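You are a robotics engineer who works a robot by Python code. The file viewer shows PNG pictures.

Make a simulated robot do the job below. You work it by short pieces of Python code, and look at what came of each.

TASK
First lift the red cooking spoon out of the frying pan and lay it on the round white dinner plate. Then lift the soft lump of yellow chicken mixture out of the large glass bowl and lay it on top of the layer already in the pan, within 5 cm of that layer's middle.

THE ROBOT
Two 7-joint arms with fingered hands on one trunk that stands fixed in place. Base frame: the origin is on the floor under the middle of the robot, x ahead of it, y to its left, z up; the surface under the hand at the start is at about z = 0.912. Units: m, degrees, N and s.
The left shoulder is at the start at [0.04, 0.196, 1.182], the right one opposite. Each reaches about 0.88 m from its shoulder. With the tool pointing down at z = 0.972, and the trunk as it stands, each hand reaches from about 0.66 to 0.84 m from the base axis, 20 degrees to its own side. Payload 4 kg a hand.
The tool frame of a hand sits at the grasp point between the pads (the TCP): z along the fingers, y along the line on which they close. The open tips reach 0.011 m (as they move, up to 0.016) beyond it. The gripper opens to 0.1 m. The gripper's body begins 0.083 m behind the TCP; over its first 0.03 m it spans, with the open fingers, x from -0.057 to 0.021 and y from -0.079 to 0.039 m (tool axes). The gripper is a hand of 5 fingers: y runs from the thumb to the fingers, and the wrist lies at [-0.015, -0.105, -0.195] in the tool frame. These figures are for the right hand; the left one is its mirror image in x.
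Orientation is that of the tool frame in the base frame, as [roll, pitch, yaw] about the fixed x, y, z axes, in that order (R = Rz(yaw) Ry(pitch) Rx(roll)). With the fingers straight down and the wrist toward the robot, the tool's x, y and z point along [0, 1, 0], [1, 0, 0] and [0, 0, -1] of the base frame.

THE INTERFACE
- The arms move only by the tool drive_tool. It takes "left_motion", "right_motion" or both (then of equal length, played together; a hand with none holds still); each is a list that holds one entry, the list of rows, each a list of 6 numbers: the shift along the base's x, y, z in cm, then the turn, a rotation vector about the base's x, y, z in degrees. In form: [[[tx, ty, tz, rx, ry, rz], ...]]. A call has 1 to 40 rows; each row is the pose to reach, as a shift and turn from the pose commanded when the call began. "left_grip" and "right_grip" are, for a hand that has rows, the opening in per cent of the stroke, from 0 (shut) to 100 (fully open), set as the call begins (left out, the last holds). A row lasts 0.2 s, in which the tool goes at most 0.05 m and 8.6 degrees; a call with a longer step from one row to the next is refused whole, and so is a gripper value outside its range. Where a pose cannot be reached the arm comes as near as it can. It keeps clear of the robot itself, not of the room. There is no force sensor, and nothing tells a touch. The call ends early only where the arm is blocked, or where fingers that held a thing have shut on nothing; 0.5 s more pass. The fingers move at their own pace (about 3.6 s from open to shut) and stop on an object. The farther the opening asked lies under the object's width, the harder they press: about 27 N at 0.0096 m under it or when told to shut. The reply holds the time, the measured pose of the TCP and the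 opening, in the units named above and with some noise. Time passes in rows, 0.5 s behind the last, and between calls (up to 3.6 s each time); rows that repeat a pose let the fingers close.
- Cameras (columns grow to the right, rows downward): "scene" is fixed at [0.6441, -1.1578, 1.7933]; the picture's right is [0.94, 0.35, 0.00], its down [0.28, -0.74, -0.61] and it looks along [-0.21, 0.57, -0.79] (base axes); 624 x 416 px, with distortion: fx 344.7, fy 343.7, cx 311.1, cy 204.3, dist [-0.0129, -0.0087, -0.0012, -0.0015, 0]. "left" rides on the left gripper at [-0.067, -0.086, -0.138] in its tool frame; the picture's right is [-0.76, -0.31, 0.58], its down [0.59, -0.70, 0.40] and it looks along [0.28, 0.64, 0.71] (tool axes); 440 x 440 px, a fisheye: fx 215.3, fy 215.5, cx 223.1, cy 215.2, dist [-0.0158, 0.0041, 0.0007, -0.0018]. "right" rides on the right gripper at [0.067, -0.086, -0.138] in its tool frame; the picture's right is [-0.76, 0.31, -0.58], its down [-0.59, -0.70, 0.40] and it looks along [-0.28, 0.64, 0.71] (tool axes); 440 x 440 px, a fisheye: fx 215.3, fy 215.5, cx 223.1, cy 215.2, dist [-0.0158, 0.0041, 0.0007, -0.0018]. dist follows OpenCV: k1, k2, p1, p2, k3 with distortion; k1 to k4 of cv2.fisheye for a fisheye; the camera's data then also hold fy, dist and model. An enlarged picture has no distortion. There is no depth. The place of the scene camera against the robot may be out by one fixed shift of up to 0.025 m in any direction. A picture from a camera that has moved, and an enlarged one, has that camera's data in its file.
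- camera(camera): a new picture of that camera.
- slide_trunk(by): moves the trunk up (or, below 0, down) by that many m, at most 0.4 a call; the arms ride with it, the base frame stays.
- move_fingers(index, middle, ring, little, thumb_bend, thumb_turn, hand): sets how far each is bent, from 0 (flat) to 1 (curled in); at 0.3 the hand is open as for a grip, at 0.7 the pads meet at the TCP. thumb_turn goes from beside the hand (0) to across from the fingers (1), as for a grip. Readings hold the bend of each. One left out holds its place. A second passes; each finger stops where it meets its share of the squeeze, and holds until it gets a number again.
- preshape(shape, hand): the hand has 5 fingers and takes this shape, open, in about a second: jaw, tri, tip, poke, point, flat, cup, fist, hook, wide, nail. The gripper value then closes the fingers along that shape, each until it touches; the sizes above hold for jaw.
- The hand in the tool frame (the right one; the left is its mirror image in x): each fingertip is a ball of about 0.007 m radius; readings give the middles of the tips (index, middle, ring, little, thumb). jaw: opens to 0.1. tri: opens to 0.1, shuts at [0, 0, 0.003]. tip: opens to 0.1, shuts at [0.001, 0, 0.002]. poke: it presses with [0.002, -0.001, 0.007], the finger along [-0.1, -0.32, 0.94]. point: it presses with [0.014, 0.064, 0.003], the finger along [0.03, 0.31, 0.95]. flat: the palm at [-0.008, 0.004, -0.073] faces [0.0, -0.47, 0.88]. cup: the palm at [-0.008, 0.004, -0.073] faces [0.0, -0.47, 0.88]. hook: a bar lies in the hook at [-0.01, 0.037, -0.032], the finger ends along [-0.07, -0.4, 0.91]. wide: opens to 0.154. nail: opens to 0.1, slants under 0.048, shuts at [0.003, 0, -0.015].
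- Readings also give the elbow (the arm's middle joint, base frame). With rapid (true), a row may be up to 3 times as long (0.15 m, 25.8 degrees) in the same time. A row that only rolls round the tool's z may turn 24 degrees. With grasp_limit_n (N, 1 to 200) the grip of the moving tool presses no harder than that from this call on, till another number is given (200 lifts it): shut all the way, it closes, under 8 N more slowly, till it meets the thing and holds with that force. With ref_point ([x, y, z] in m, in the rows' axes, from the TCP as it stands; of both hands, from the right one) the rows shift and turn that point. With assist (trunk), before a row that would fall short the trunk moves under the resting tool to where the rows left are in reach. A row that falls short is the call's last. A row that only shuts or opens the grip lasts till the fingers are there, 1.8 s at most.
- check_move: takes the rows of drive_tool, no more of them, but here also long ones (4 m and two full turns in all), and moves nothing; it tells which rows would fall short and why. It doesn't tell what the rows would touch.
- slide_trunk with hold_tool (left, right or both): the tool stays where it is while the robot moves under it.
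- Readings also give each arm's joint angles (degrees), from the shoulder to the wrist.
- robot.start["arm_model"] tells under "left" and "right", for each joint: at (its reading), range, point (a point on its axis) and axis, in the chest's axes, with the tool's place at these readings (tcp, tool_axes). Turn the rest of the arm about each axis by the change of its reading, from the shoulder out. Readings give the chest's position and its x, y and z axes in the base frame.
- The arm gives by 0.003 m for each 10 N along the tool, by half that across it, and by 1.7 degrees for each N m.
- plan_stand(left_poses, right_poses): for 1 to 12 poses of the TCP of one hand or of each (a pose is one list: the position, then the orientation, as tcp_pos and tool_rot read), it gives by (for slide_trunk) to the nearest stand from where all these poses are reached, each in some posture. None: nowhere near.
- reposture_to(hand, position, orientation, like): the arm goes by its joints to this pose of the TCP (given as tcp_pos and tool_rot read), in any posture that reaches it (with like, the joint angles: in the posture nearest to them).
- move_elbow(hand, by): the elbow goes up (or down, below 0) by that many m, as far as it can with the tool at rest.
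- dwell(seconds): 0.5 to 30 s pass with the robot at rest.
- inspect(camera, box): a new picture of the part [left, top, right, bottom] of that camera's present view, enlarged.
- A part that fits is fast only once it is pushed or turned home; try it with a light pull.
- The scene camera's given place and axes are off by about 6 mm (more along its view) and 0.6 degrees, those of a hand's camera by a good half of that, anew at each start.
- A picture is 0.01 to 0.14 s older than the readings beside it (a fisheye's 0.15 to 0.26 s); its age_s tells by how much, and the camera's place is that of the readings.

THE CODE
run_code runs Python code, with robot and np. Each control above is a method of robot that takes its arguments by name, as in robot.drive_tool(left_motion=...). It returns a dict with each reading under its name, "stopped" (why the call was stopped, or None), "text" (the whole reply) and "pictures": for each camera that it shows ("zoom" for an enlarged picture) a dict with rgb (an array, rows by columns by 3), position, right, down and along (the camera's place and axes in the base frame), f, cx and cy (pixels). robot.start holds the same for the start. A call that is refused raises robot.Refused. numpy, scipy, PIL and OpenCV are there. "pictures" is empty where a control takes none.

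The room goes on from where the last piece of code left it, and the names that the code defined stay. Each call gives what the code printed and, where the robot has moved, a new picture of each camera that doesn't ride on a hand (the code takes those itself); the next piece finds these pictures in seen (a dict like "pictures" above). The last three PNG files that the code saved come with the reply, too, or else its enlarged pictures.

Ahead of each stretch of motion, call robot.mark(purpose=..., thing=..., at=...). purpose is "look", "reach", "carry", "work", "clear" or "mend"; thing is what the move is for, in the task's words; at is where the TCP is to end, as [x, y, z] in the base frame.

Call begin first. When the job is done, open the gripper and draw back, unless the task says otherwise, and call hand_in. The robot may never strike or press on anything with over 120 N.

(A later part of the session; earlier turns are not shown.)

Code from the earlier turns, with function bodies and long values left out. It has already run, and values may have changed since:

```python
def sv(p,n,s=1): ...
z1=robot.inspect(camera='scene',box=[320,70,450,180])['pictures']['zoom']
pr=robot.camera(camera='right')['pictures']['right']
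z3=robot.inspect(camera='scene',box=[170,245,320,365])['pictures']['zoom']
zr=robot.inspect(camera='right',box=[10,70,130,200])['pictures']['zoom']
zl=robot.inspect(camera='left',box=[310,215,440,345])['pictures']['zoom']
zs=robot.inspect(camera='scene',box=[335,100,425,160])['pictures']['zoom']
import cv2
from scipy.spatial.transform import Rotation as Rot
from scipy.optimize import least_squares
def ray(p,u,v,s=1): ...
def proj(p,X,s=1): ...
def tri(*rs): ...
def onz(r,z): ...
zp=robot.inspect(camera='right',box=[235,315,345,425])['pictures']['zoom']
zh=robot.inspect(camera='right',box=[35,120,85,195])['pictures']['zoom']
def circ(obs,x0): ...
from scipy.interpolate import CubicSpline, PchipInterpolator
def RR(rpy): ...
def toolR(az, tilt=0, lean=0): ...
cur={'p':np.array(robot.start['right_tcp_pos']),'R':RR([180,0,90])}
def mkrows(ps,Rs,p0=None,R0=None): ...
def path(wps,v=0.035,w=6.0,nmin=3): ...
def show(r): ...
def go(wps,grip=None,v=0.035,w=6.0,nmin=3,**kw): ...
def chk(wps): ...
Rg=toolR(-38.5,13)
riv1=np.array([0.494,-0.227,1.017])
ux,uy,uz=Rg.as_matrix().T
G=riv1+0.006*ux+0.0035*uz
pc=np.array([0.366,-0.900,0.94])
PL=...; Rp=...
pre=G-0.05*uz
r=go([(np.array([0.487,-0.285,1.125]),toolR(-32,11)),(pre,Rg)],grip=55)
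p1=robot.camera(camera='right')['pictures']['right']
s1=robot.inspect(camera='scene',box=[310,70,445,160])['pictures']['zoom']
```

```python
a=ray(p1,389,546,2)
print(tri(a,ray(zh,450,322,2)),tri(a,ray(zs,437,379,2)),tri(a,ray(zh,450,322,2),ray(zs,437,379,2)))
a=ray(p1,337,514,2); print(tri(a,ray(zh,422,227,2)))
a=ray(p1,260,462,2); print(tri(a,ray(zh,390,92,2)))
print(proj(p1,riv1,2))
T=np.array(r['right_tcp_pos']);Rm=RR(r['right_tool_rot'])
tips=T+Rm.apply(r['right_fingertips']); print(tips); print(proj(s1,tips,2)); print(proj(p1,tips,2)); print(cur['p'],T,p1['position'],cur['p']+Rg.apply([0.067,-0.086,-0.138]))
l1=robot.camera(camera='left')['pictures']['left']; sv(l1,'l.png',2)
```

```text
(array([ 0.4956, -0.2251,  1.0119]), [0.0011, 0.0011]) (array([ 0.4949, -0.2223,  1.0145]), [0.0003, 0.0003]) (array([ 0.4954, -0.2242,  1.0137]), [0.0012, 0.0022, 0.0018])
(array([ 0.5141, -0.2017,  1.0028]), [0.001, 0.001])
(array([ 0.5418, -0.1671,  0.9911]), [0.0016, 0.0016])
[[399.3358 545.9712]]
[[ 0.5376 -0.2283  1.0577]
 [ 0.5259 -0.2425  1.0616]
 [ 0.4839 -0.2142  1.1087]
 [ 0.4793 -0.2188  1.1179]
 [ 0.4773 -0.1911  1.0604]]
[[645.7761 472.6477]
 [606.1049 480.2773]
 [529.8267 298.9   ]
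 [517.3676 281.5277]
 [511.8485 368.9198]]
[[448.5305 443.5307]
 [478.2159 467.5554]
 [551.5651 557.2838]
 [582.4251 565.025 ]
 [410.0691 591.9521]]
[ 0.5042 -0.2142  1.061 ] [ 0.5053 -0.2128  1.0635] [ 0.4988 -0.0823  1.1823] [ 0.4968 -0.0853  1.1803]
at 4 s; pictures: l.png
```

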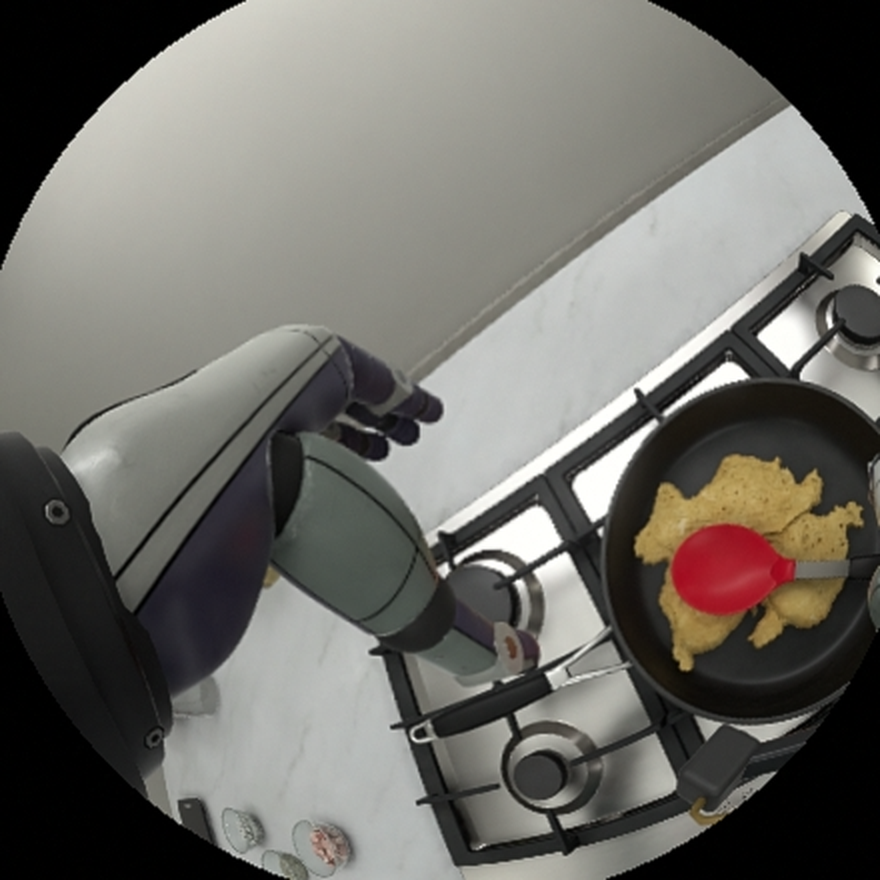

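```python
def corr(p,e):
    q=dict(p); M=np.stack([p['right'],p['down'],p['along']],1)
    q['position']=np.array(p['position'])+M@e[:3]
    M2=M@Rot.from_rotvec(e[3:]).as_matrix(); q['right'],q['down'],q['along']=M2.T; return q
S0=robot.start['pictures']['scene']
OBS={'riv1':[('r',zh,450,322),('r',p1,389,546),('s',zs,437,379),('l',zl,739,227)],
 'riv2':[('r',zh,509,542),('s',zs,259,416)],
 'junc':[('r',zh,422,227),('r',p1,339,515),('s',zs,520,362),('l',zl,607,205)],
 'neck':[('r',zh,390,92),('r',p1,260,462),('s',zs,660,347),('l',zl,461,185)],
 'tipA':[('r',zr,222,519),('r',p1,40,499),('s',zs,700,121),('l',zl,300,296)],
 'tipC':[('r',zr,322,616),('r',p1,140,517),('s',zs,608,268),('l',zl,392,268)],
 'hob':[('s',S0,549,411),('r',pr,313,724)],
 'spriv1':[('s',S0,417,755),('r',zp,230,414)],'spriv2':[('s',S0,375,739),('r',zp,235,486)]}
KN=[('s',s1,620,482,tips[1]),('s',s1,521,369,tips[4]),('r',p1,444,440,tips[0]),('r',p1,475,462,tips[1])]
def BA():
    names=list(OBS); X0=np.array([tri(*[ray(p,u,v,2) for c,p,u,v in OBS[n]])[0] for n in names])
    sig={'r':[.003]*3+[.006]*3,'l':[.003]*3+[.006]*3,'s':[.01]*3+[.01]*3}
    def un(x): return {'r':x[:6],'l':x[6:12],'s':x[12:18]},x[18:].reshape(-1,3)
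    def f(x):
        E,X=un(x); out=[E[k]/sig[k] for k in E]
        for n,Xi in zip(names,X):
            for c,p,u,v in OBS[n]:
                o,d=ray(corr(p,E[c]),u,v,2); out.append(np.cross(Xi-o,d)/0.0007)
        for c,p,u,v,Xi in KN:
            o,d=ray(corr(p,E[c]),u,v,2); out.append(np.cross(Xi-o,d)/0.0012)
        return np.concatenate(out)
    s=least_squares(f,np.r_[np.zeros(18),X0.ravel()],loss='soft_l1',x_scale=0.003); E,X=un(s.x)
    print(E,np.abs(s.fun).max())
    for n,Xi in zip(names,X): print(n,Xi)
    return E,dict(zip(names,X))
E,X=BA()
```

```text
{'r': array([ 0.0031,  0.0011, -0.0053, -0.0017, -0.0095, -0.0051]), 'l': array([-0.0021, -0.0001,  0.0027,  0.0008, -0.0034,  0.002 ]), 's': array([ 0.006 ,  0.0024, -0.0031, -0.0002, -0.0062, -0.0119])} 3.772963940987647
riv1 [ 0.4911 -0.2231  1.0138]
riv2 [ 0.4569 -0.2669  1.0259]
junc [ 0.509  -0.2     1.0058]
neck [ 0.5374 -0.1643  0.9927]
tipA [ 0.5194 -0.0548  0.983 ]
tipC [ 0.513  -0.1072  0.9679]
hob [ 0.2995 -0.5798  0.9141]
spriv1 [ 0.3734 -1.0944  0.9203]
spriv2 [ 0.3175 -1.0977  0.9196]
at 4 s; pictures: none, as the robot has not moved
```

```python
riv1=np.array([0.4922,-0.2237,1.0135]); G=riv1+0.005*ux+0.0035*uz
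robot.mark(purpose='reach',thing='red cooking spoon',at=[float(x) for x in G])
r=go([(G,Rg)],grip=42,v=0.02)
print(G)
p2=robot.inspect(camera='right',box=[130,190,290,350])['pictures']['zoom']; sv(p2,'r.png',2)
s2=robot.inspect(camera='scene',box=[335,100,425,160])['pictures']['zoom']; sv(s2,'s1.png',2)
```

```text
stopped None
clock 6.2
right_tcp_pos [0.4936, -0.2221, 1.0102]
right_tool_rot [-179.9, 13.1, 51.3]
right_finger_gap 0.041
right_bend [0.53, 0.53, 0.94, 0.96, 0.54, 1.0]
right_fingertips [[0.0089, 0.0283, 0.004], [-0.0089, 0.0281, 0.0041], [-0.0238, -0.0166, -0.0411], [-0.0335, -0.0161, -0.0484], [-0.0002, -0.0292, 0.0028]]
right_joint angles [-50.7, 142.7, 50.2, 117.3, 76.6, -87.2, 108.4]
right_elbow [0.2837, -0.3864, 1.3329]
[ 0.4947 -0.2205  1.009 ]
at 6 s; pictures: scene, r.png, s1.png
```

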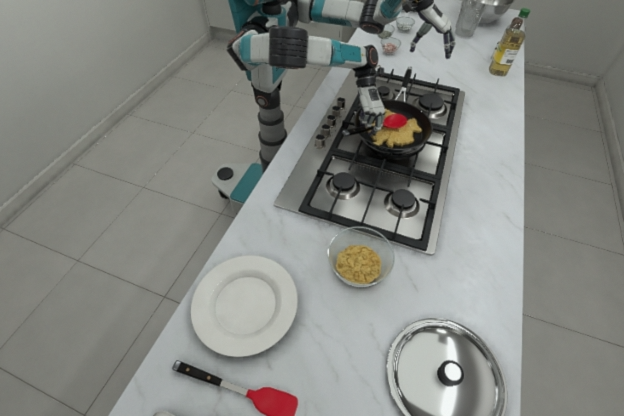

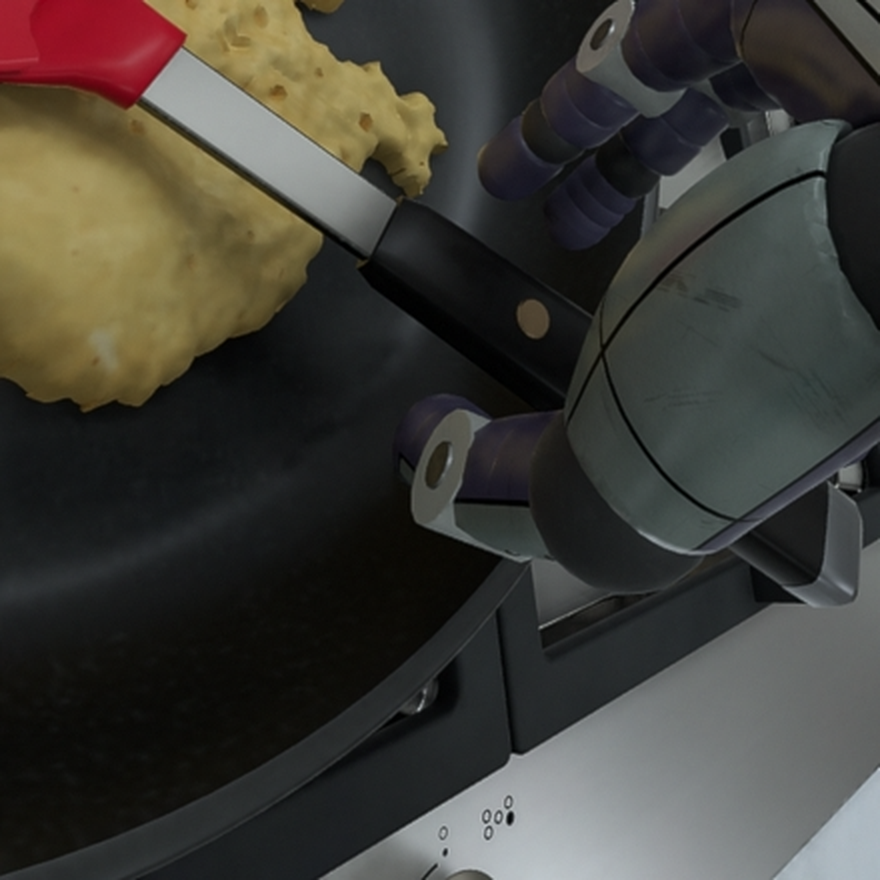

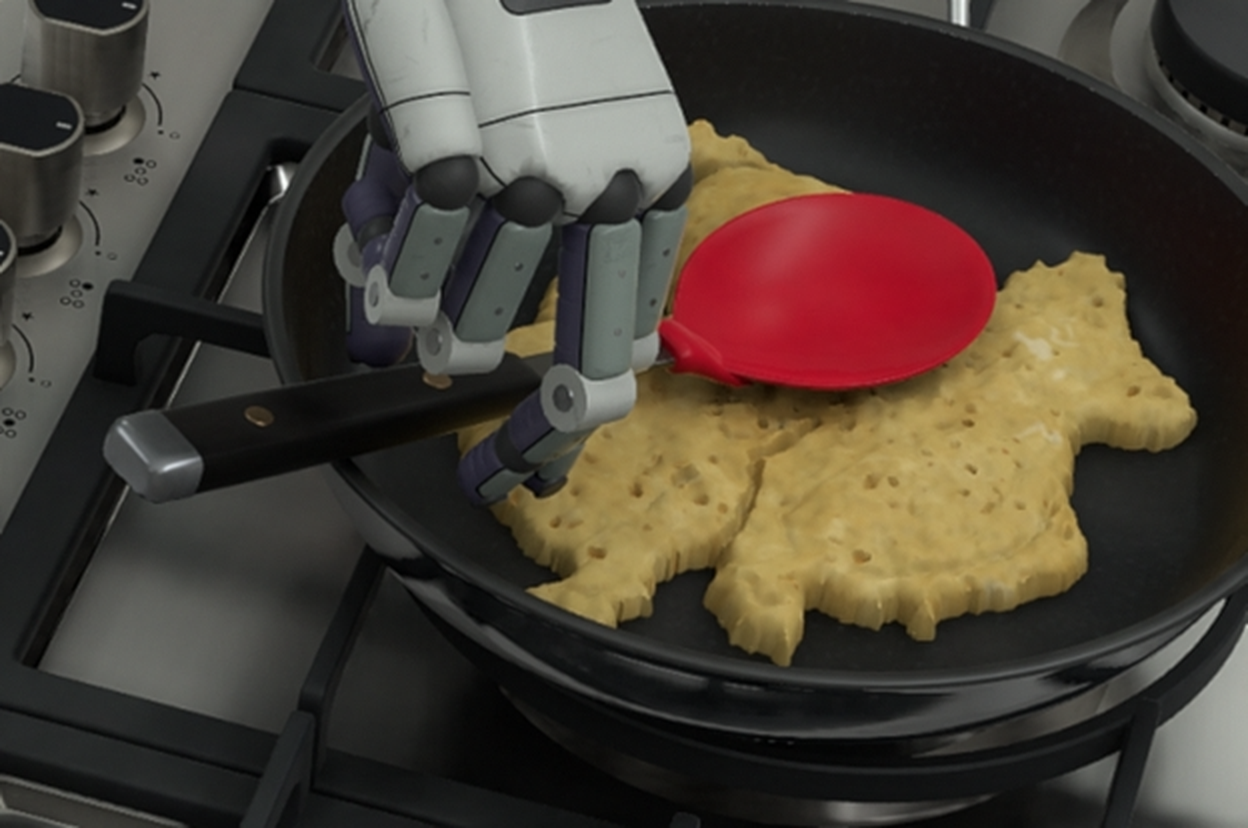

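```python
T=np.array(r['right_tcp_pos']);Rm=RR(r['right_tool_rot'])
cr=lambda p:corr(p,E['r']); cs=lambda p:corr(p,E['s'])
for n,a,b in [('riv',(533,318),(437,379)),('mid',(575,218),(485,476)),('idx',(508,168),(540,468)),('thumb',(432,432),(378,335)),('junc',(385,231),(520,362))]:
    Xx,e=tri(ray(cr(p2),*a,2),ray(cs(s2),*b,2)); print(n,Rm.inv().apply(Xx-T),e)
```

```text
riv [-0.0036 -0.0012 -0.0032] [0.0004, 0.0004]
mid [-0.0083  0.0293  0.0039] [0.0004, 0.0004]
idx [0.0099 0.0296 0.0046] [0.0003, 0.0003]
thumb [ 0.0022 -0.0283  0.0035] [0.0013, 0.0013]
junc [ 0.0279 -0.0037 -0.0012] [0.0005, 0.0005]
at 6 s; pictures: none, as the robot has not moved
```

```python
r=robot.drive_tool(right_motion=[[[0,0,0,0,0,0]]],right_grip=0,grasp_limit_n=18); show(r); print(r['text'][:400])
p3=robot.inspect(camera='right',box=[130,190,290,350])['pictures']['zoom']; sv(p3,'r.png',2)
p3f=robot.camera(camera='right')['pictures']['right']; sv(p3f,'rf.png',2)
s3=robot.inspect(camera='scene',box=[335,100,425,160])['pictures']['zoom']; sv(s3,'s1.png',2)
```

```text
stopped None
clock 8.9
right_tcp_pos [0.4948, -0.2198, 1.0098]
right_tool_rot [-179.9, 13.1, 51.3]
right_finger_gap 0.0103
right_bend [0.67, 0.67, 1.0, 1.0, 0.63, 1.0]
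right_fingertips [[0.0081, 0.0103, 0.0029], [-0.0098, 0.0104, 0.0039], [-0.0233, -0.0202, -0.0529], [-0.0305, -0.0172, -0.0615], [0.0006, -0.0173, 0.0031]]
right_joint angles [-50.7, 142.9, 50.2, 117.3, 76.6, -87.3, 108.5]
right_elbow [0.286, -0.3878, 1.3357]
clock: 8.9
left_tcp_pos: [0.6232, -0.0313, 1.2126]
left_tool_rot: [-180.0, 0.0, 90.0]
left_finger_gap: 0.0997
left_shape: jaw
left_bend: [0.3, 0.3, 0.3, 0.3, 0.3, 0.98]
left_fingertips: [[-0.0054, 0.055, 0.0002], [0.0116, 0.057, 0.0041], [0.0276, 0.0589, 0.0005], [0.0429, 0.053, -0.0213], [-0.0005, -0.0584, 0.0029]]
left_joint angles: [92.8, 1.0, -43.1, 72.2, 35.6, -110.5, 43.5]
left_elbow: [0.383
at 9 s; pictures: scene, r.png, rf.png, s1.png
```

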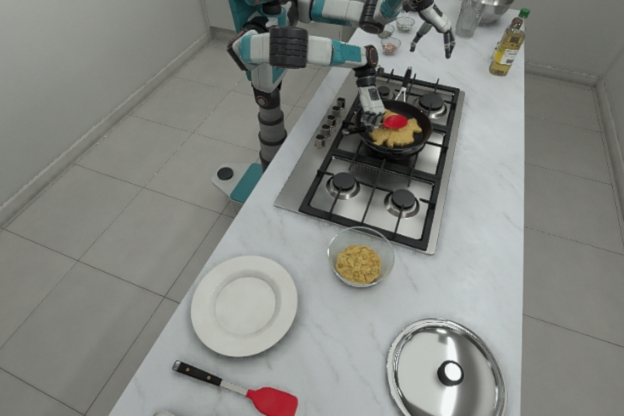

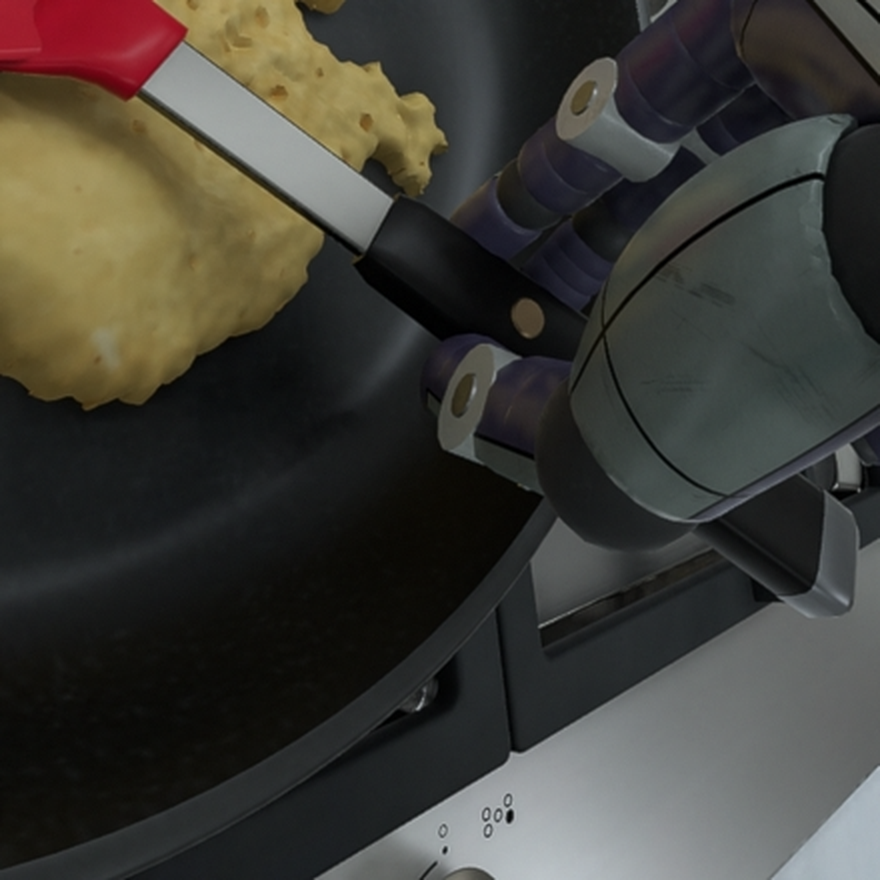

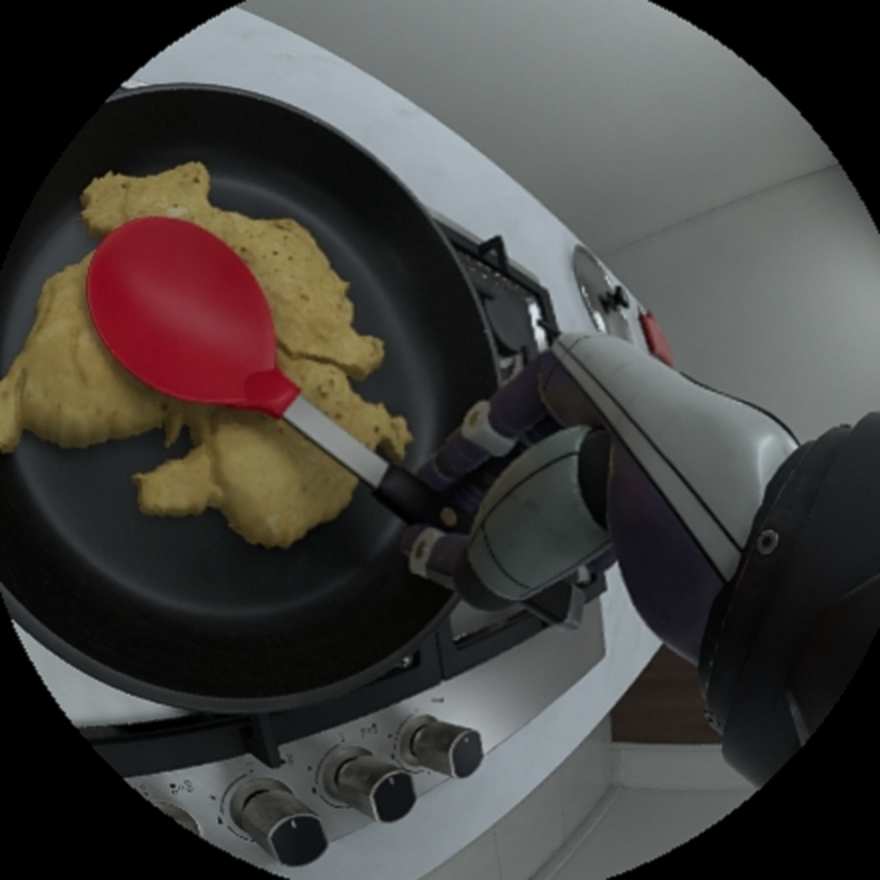

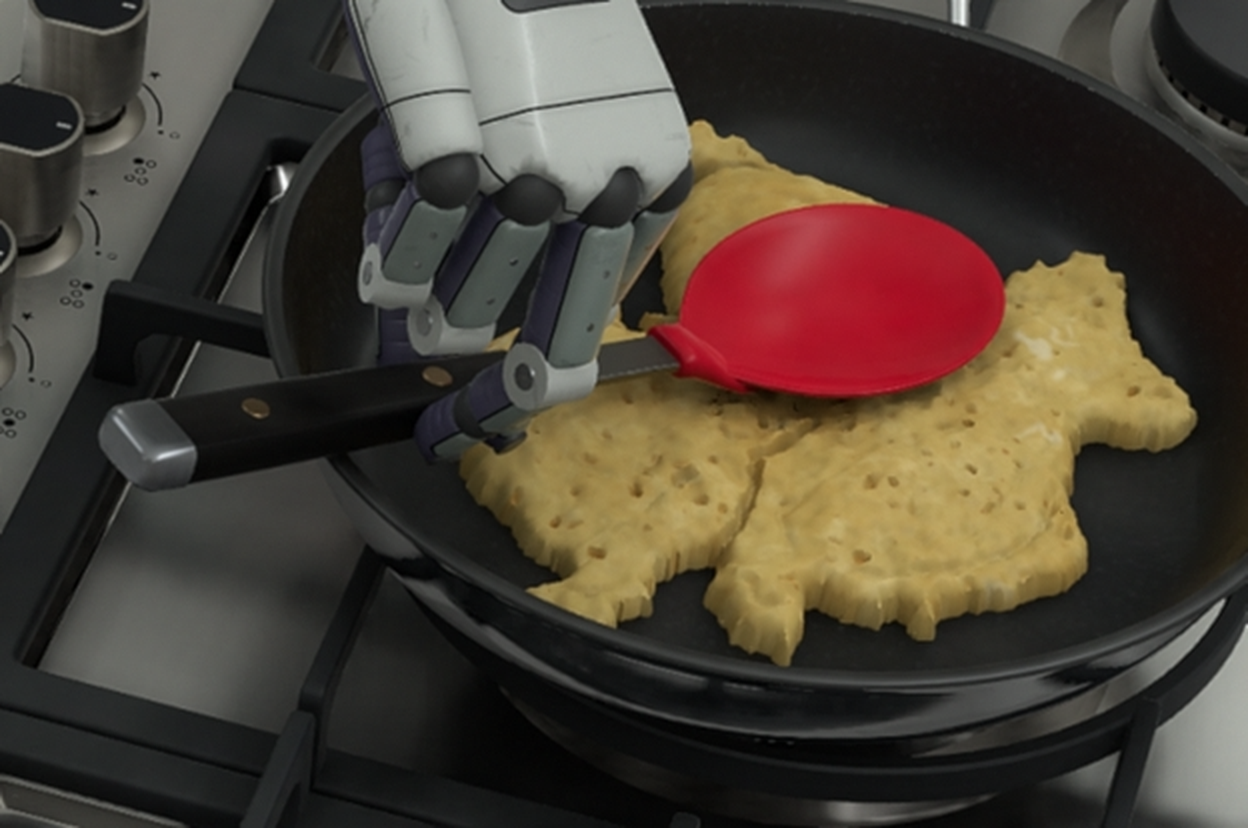

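```python
plate=circ([(cs(z3),1,[(127,232),(330,35),(492,190),(283,384),(180,103),(440,313),(455,85),(165,330)]),(cr(zp),2,[(32,390),(112,213),(214,420),(135,590)])],[.35,-.8,.93,.13]);print('plate',plate)
print('plate floor',circ([(cs(z3),1,[(211,215),(322,108),(417,195),(305,308)]),(cr(zp),2,[(64,370),(112,272),(166,385),(120,475)])],[.35,-.8,.92,.07]))
up=G+np.array([0,-0.015,0.075]); Rup=toolR(-40,8)
Rp=toolR(-92,3); PL=np.array([0.30,-0.90,0.94])
ps,Rs=path([(up,Rup),([0.44,-0.55,1.09],toolR(-62,5)),(PL+[0.01,0.03,0.08],toolR(-90,3)),(PL,Rp)])
print(len(ps)); print(robot.check_move(right_motion=[mkrows(ps,Rs)])['text'])
robot.mark(purpose='carry',thing='red cooking spoon',at=[float(x) for x in PL])
r=go([(G+[0,0,0.025],toolR(-38.5,12)),(up,Rup)],v=0.02)
p4f=robot.camera(camera='right')['pictures']['right']; sv(p4f,'rf.png',2)
s4=robot.inspect(camera='scene',box=[320,75,440,155])['pictures']['zoom']; sv(s4,'s1.png',2)
```

```text
plate (array([ 0.3694, -0.9044,  0.934 ,  0.136 ]), np.float64(0.0017438089541816637))
plate floor (array([ 0.3689, -0.9051,  0.915 ,  0.0787]), np.float64(0.0004444111539100709))
26
every row is in reach
right fingertips at the last pose, as now bent (base frame): [[0.307, -0.911, 0.937], [0.289, -0.911, 0.937], [0.28, -0.879, 0.994], [0.273, -0.882, 1.004], [0.3, -0.883, 0.937]]
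stopped None
clock 10.7
right_tcp_pos [0.4937, -0.2355, 1.0844]
right_tool_rot [-179.9, 8.2, 49.9]
right_finger_gap 0.0103
right_bend [0.67, 0.67, 1.0, 1.0, 0.63, 1.0]
right_fingertips [[0.0081, 0.0103, 0.0029], [-0.0098, 0.0104, 0.0039], [-0.0231, -0.02, -0.0539], [-0.0305, -0.0172, -0.0615], [0.0006, -0.0176, 0.0028]]
right_joint angles [-42.4, 137.0, 53.6, 117.3, 81.5, -89.7, 102.9]
right_elbow [0.2448, -0.4157, 1.3581]
at 11 s; pictures: scene, rf.png, s1.png
```

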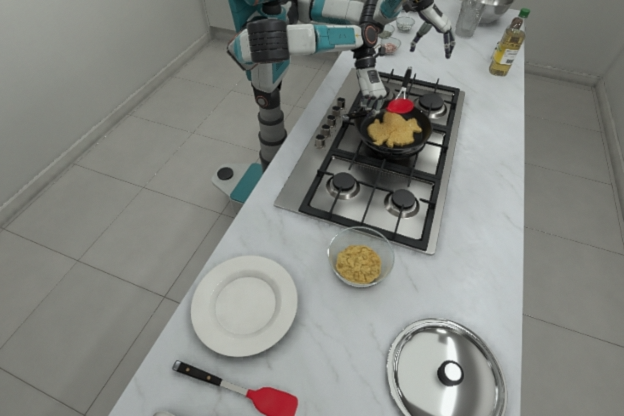

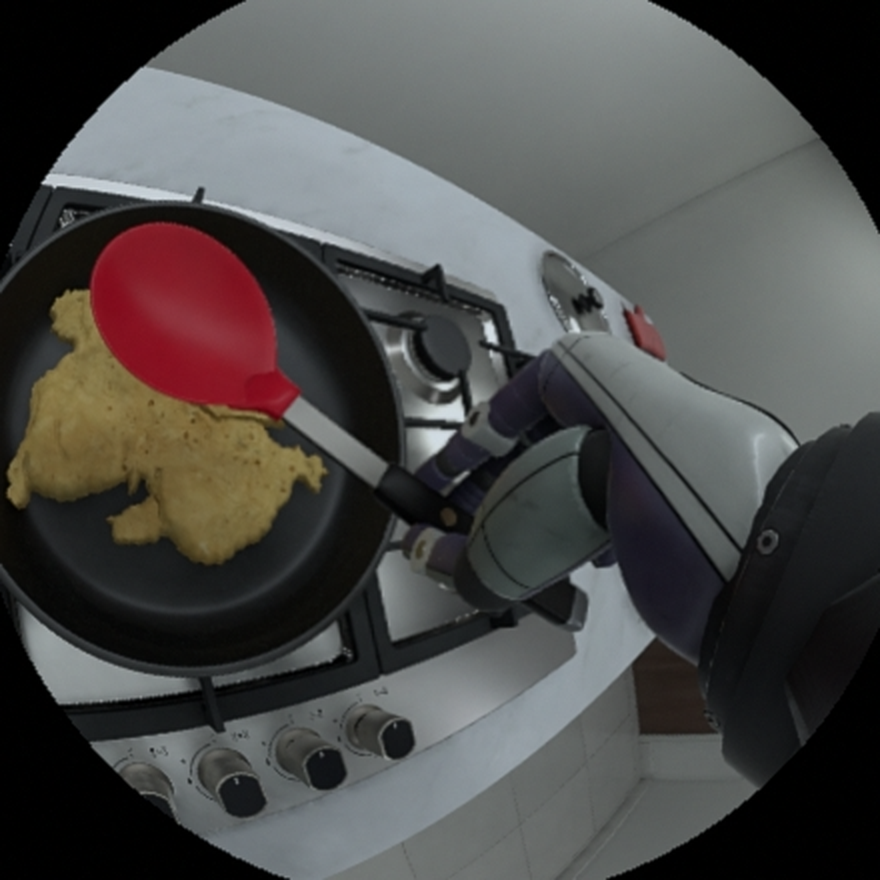

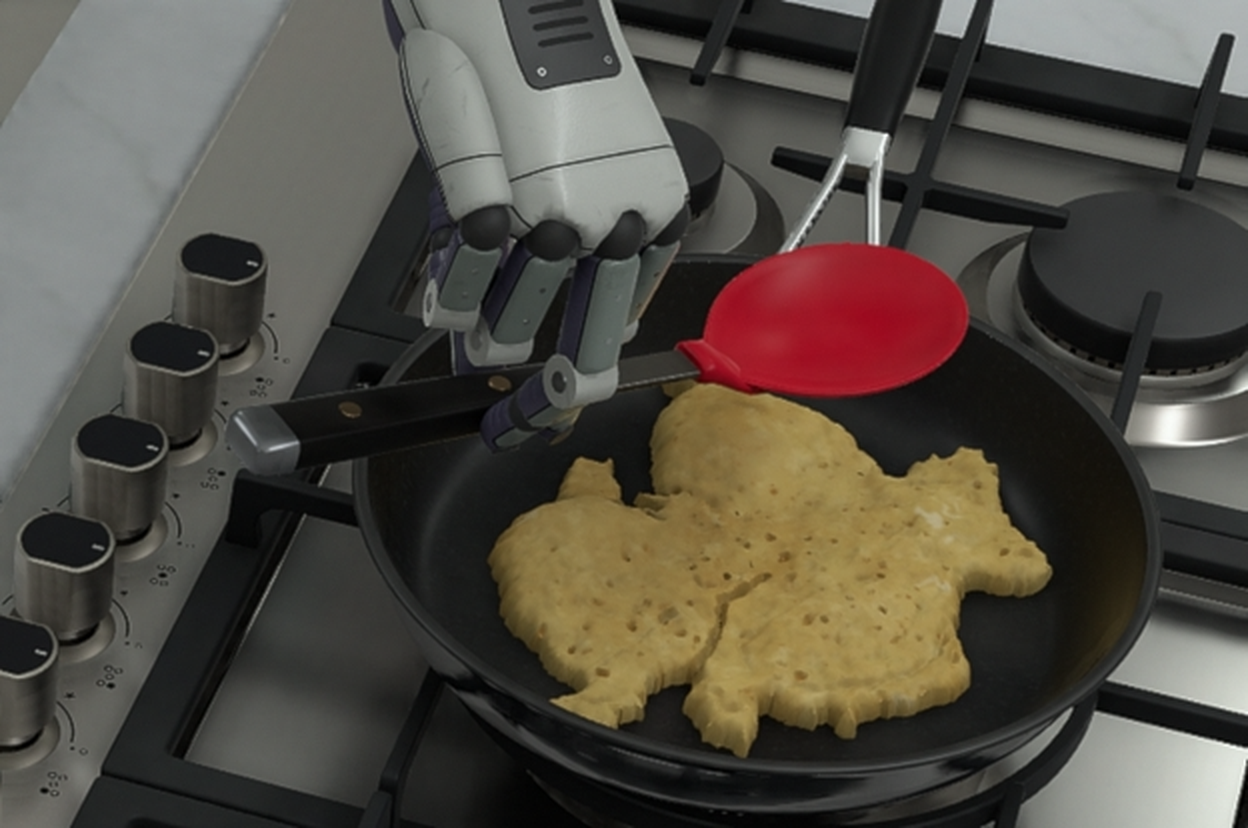

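```python
T=np.array(r['right_tcp_pos']);Rm=RR(r['right_tool_rot'])
def redmask(p):
    a=np.array(p['rgb']).astype(int); return ((a[...,0]>1.9*a[...,1]+15)&(a[...,0]>50)).astype('uint8')
def yelmask(p):
    a=np.array(p['rgb']).astype(int); return ((a[...,0]>a[...,2]+28)&(a[...,1]>a[...,2]+15)&(a[...,1]>0.6*a[...,0])).astype('uint8')
def bigc(m):
    c,_=cv2.findContours(m,cv2.RETR_EXTERNAL,cv2.CHAIN_APPROX_NONE); return max(c,key=cv2.contourArea)[:,0,:]
for n,a,b in [('riv',(449,517),(500,383)),('neck',(291,405),(690,362)),('capL',(573,589),(268,406)),('endLtop',(587,600),(236,410))]:
    Xx,e=tri(ray(cr(p4f),*a,2),ray(cs(s4),*b,2)); print(n,Rm.inv().apply(Xx-T),e)
rs=[]
for p,flt in ((cr(p4f),lambda u,v:np.hypot(u-140,v-198)>30),(cs(s4),lambda u,v:np.hypot(u-350,v-182)>32)):
    c=bigc(redmask(p))
    for u,v in c[::4]:
        if flt(u,v):
            o,d=ray(p,u,v); rs.append((Rm.inv().apply(o-T),Rm.inv().apply(d)))
def f(x):
    c=x[:3];M=Rot.from_euler('xy',x[3:5]).as_matrix();n=M[:,2];out=[]
    for o,d in rs:
        q=M.T@(o+d*((c-o)@n)/(d@n)-c); out.append((np.hypot(q[0]/x[5],q[1]/x[6])-1)*0.04)
    return out
s=least_squares(f,[0.13,0,-0.005,0,0,0.045,0.035]);print(s.x,np.abs(s.fun).max())
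for n,a,b in [('crack',(204,407),(769,574)),('tipC',(108,520),(611,461)),('tipA',(20,508),(683,383))]:
    print(n,tri(ray(cr(p4f),*a,2),ray(cs(s4),*b,2)))
c=bigc(yelmask(s4)); W=np.array([onz(ray(cs(s4),u,v),0.972) for u,v in c]); m=cv2.moments((W[:,:2]*1000).astype('float32'))
print('layer centroid',m['m10']/m['m00'],m['m01']/m['m00'],W.min(0),W.max(0))
pan=circ([(cs(z1),1,[(195,190),(320,112),(488,215),(360,300),(440,145),(240,130),(450,277),(255,272)]),(cr(p4f),2,[(404,440),(200,677),(170,201),(330,268),(350,600)]),(corr(zl,E['l']),2,[(160,125),(640,472),(300,352),(780,80)])],[.56,-.15,1.01,.13]);print('pan',pan)
```

```text
riv [-0.0037 -0.0019 -0.0038] [0.0004, 0.0004]
neck [0.0738 0.0009 0.0028] [0.0002, 0.0002]
capL [-0.0855 -0.0035 -0.0083] [0.006, 0.006]
endLtop [-0.0972 -0.0044 -0.0086] [0.0057, 0.0057]
[ 0.1337  0.003  -0.0028  0.0233  0.1918  0.0446  0.0368] 0.001388322614101627
crack (array([ 0.5776, -0.1644,  0.9798]), [0.0042, 0.0042])
tipC (array([ 0.5121, -0.1069,  0.9674]), [0.0006, 0.0006])
tipA (array([ 0.5219, -0.0517,  0.9647]), [0.0043, 0.0043])
layer centroid 577.0823639767842 -148.4837349524594 [ 0.4869 -0.2482  0.972 ] [ 0.6726 -0.0531  0.972 ]
pan (array([ 0.5695, -0.1555,  1.0063,  0.1361]), np.float64(0.0023746016599087705))
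at 11 s; pictures: none, as the robot has not moved
```

```python
Rp=toolR(-92,2.5); pc=np.array([0.369,-0.9045,0.938]); PL=pc-0.071*toolR(-90).as_matrix()[:,0]; print(PL)
robot.mark(purpose='carry',thing='red cooking spoon',at=[float(x) for x in PL])
r=go([([0.43,-0.55,1.085],toolR(-63,5)),(PL+[0.008,0.035,0.075],toolR(-89,2.5)),(PL+[0,0,0.018],Rp)],v=0.038)
p5f=robot.camera(camera='right')['pictures']['right']; sv(p5f,'rf.png',2)
s5=robot.inspect(camera='scene',box=[160,245,325,365])['pictures']['zoom']; sv(s5,'s1.png',2)
```

```text
[ 0.298  -0.9045  0.938 ]
stopped None
clock 15.5
right_tcp_pos [0.2963, -0.9062, 0.9559]
right_tool_rot [-180.0, 2.6, -1.8]
right_finger_gap 0.0102
right_bend [0.67, 0.67, 1.0, 1.0, 0.62, 1.0]
right_fingertips [[0.0081, 0.0103, 0.0029], [-0.0073, 0.0104, 0.0041], [-0.0237, -0.0191, -0.0547], [-0.0308, -0.0178, -0.0626], [-0.0001, -0.0169, 0.003]]
right_joint angles [-60.7, 103.1, 27.8, 28.4, 96.9, -52.0, 48.3]
right_elbow [0.1334, -0.5253, 1.1981]
at 16 s; pictures: scene, rf.png, s1.png
```

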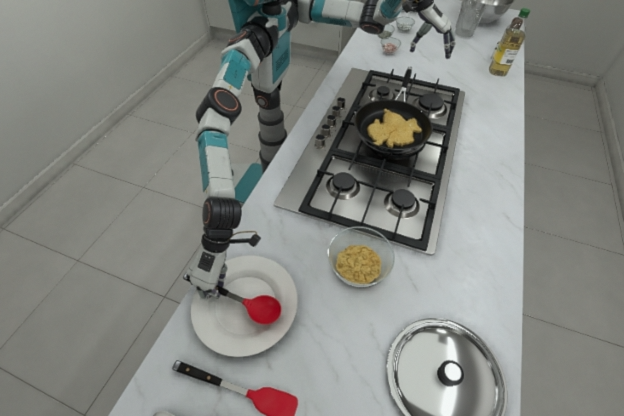

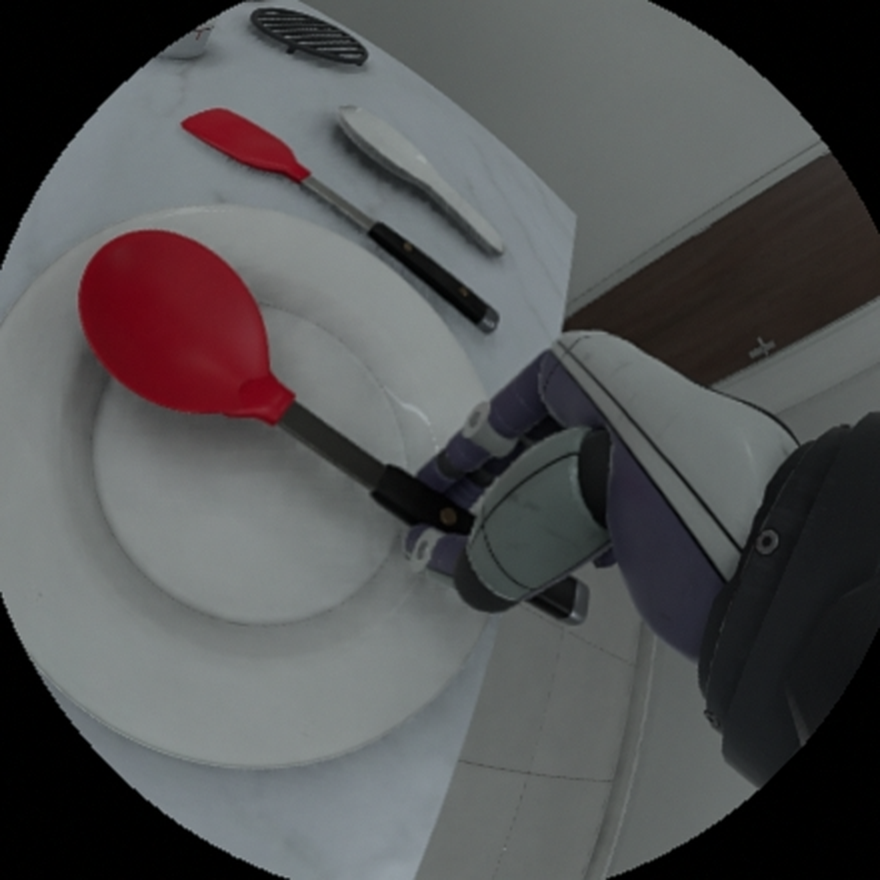

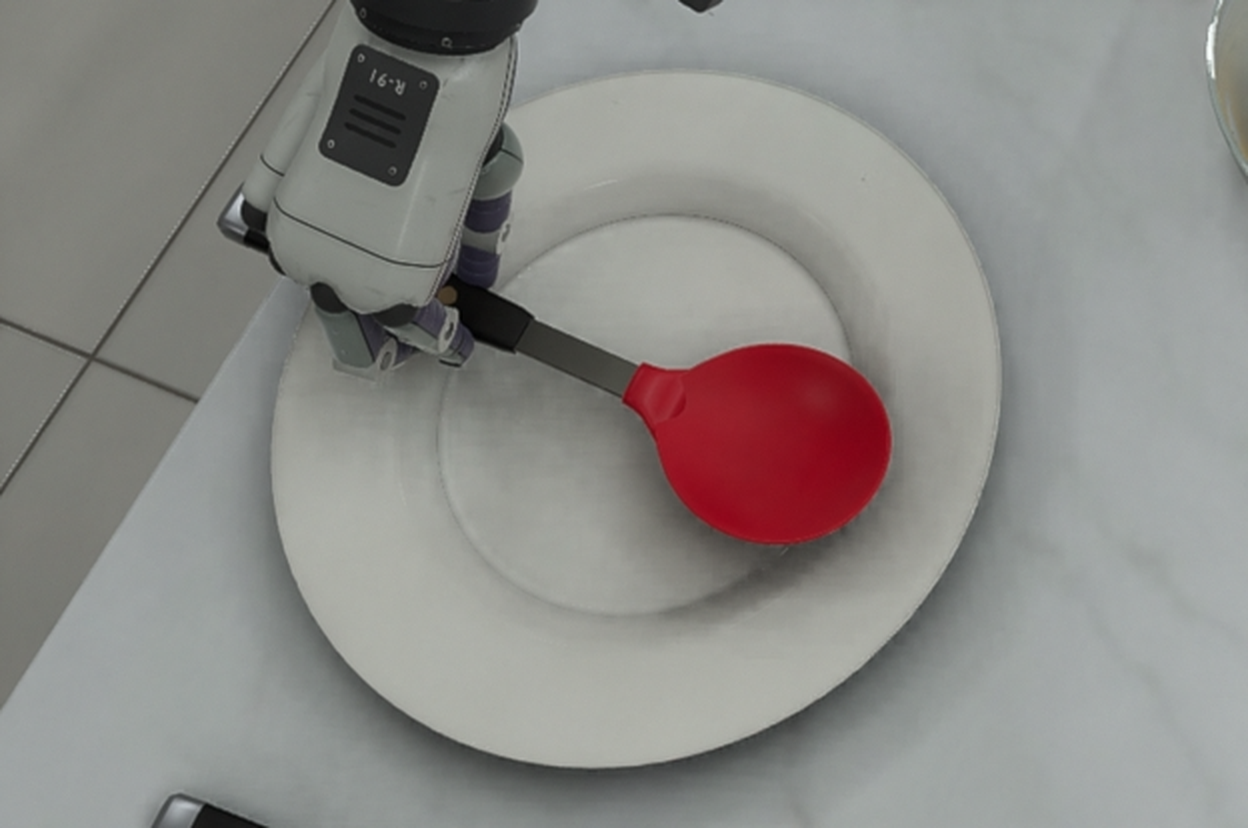

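```python
T=np.array(r['right_tcp_pos']);Rm=RR(r['right_tool_rot'])
for n,a,b in [('riv',(449,516),(447,295)),('neck',(286,413),(631,382)),('speck',(40,594),(863,179))]:
    Xx,e=tri(ray(cr(p5f),*a,2),ray(cs(s5),*b,2)); print(n,Xx,Rm.inv().apply(Xx-T),e)
print(circ([(cs(z3),1,[(127,232),(330,35),(492,190),(283,384),(180,103),(440,313),(455,85),(165,330)]),(cr(p5f),2,[(260,768),(220,205),(420,290),(440,683),(100,725),(50,265)])],[.35,-.8,.93,.13]))
print(circ([(cs(z3),1,[(211,215),(322,108),(417,195),(305,308)]),(cr(p5f),2,[(93,460),(258,625),(340,340),(370,583),(140,570)])],[.35,-.8,.92,.07]))
rs=[]
for p,flt in ((cr(p5f),lambda u,v:np.hypot(u-138,v-202)>30),(cs(s5),lambda u,v:np.hypot(u-318,v-192)>32)):
    c=bigc(redmask(p))
    for u,v in c[::4]:
        if flt(u,v):
            o,d=ray(p,u,v); rs.append((Rm.inv().apply(o-T),Rm.inv().apply(d)))
s=least_squares(f,[0.13,0,-0.005,0,0,0.045,0.035]);print(s.x,np.abs(s.fun).max(),T+Rm.apply(s.x[:3]))
```

```text
riv [ 0.2897 -0.9054  0.9537] [-0.0065 -0.0006  0.0025] [0.0007, 0.0007]
neck [ 0.3683 -0.907   0.9424] [ 0.0725 -0.0015  0.0103] [0.0003, 0.0003]
speck [ 0.4105 -0.7936  0.9296] [ 0.1117 -0.1162  0.0213] [0.0003, 0.0003]
(array([ 0.3688, -0.9038,  0.932 ,  0.1362]), np.float64(0.0031563939610992076))
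(array([ 0.3678, -0.9037,  0.9118,  0.0797]), np.float64(0.0007670479528776308))
[ 0.1336 -0.0018  0.0032  0.0359  0.2265  0.0454  0.0368] 0.0020072753075267348 [ 0.4296 -0.9086  0.9467]
at 16 s; pictures: none, as the robot has not moved
```

```python
PL2=np.array([0.299,-0.9045,0.9405]); Rp=toolR(-92,3.2)
robot.mark(purpose='carry',thing='red cooking spoon',at=[float(x) for x in PL2])
r=go([(PL2,Rp)],v=0.008)
p6f=robot.camera(camera='right')['pictures']['right']; sv(p6f,'rf.png',2)
s6=robot.inspect(camera='scene',box=[160,245,325,365])['pictures']['zoom']; sv(s6,'s1.png',2)
sb=robot.inspect(camera='scene',box=[325,222,399,292])['pictures']['zoom']; sv(sb,'sb.png',2)
```

```text
stopped None
clock 17.3
right_tcp_pos [0.2978, -0.9043, 0.9399]
right_tool_rot [179.7, 3.2, -1.9]
right_finger_gap 0.0129
right_bend [0.67, 0.67, 1.0, 1.0, 0.62, 1.0]
right_fingertips [[0.0091, 0.0126, 0.0028], [-0.0089, 0.011, 0.0049], [-0.0237, -0.0191, -0.0547], [-0.0308, -0.0178, -0.0626], [-0.0003, -0.0154, 0.0015]]
right_joint angles [-65.4, 104.0, 28.3, 27.9, 99.4, -50.4, 49.3]
right_elbow [0.14, -0.5259, 1.1913]
at 17 s; pictures: scene, rf.png, s1.png, sb.png
```

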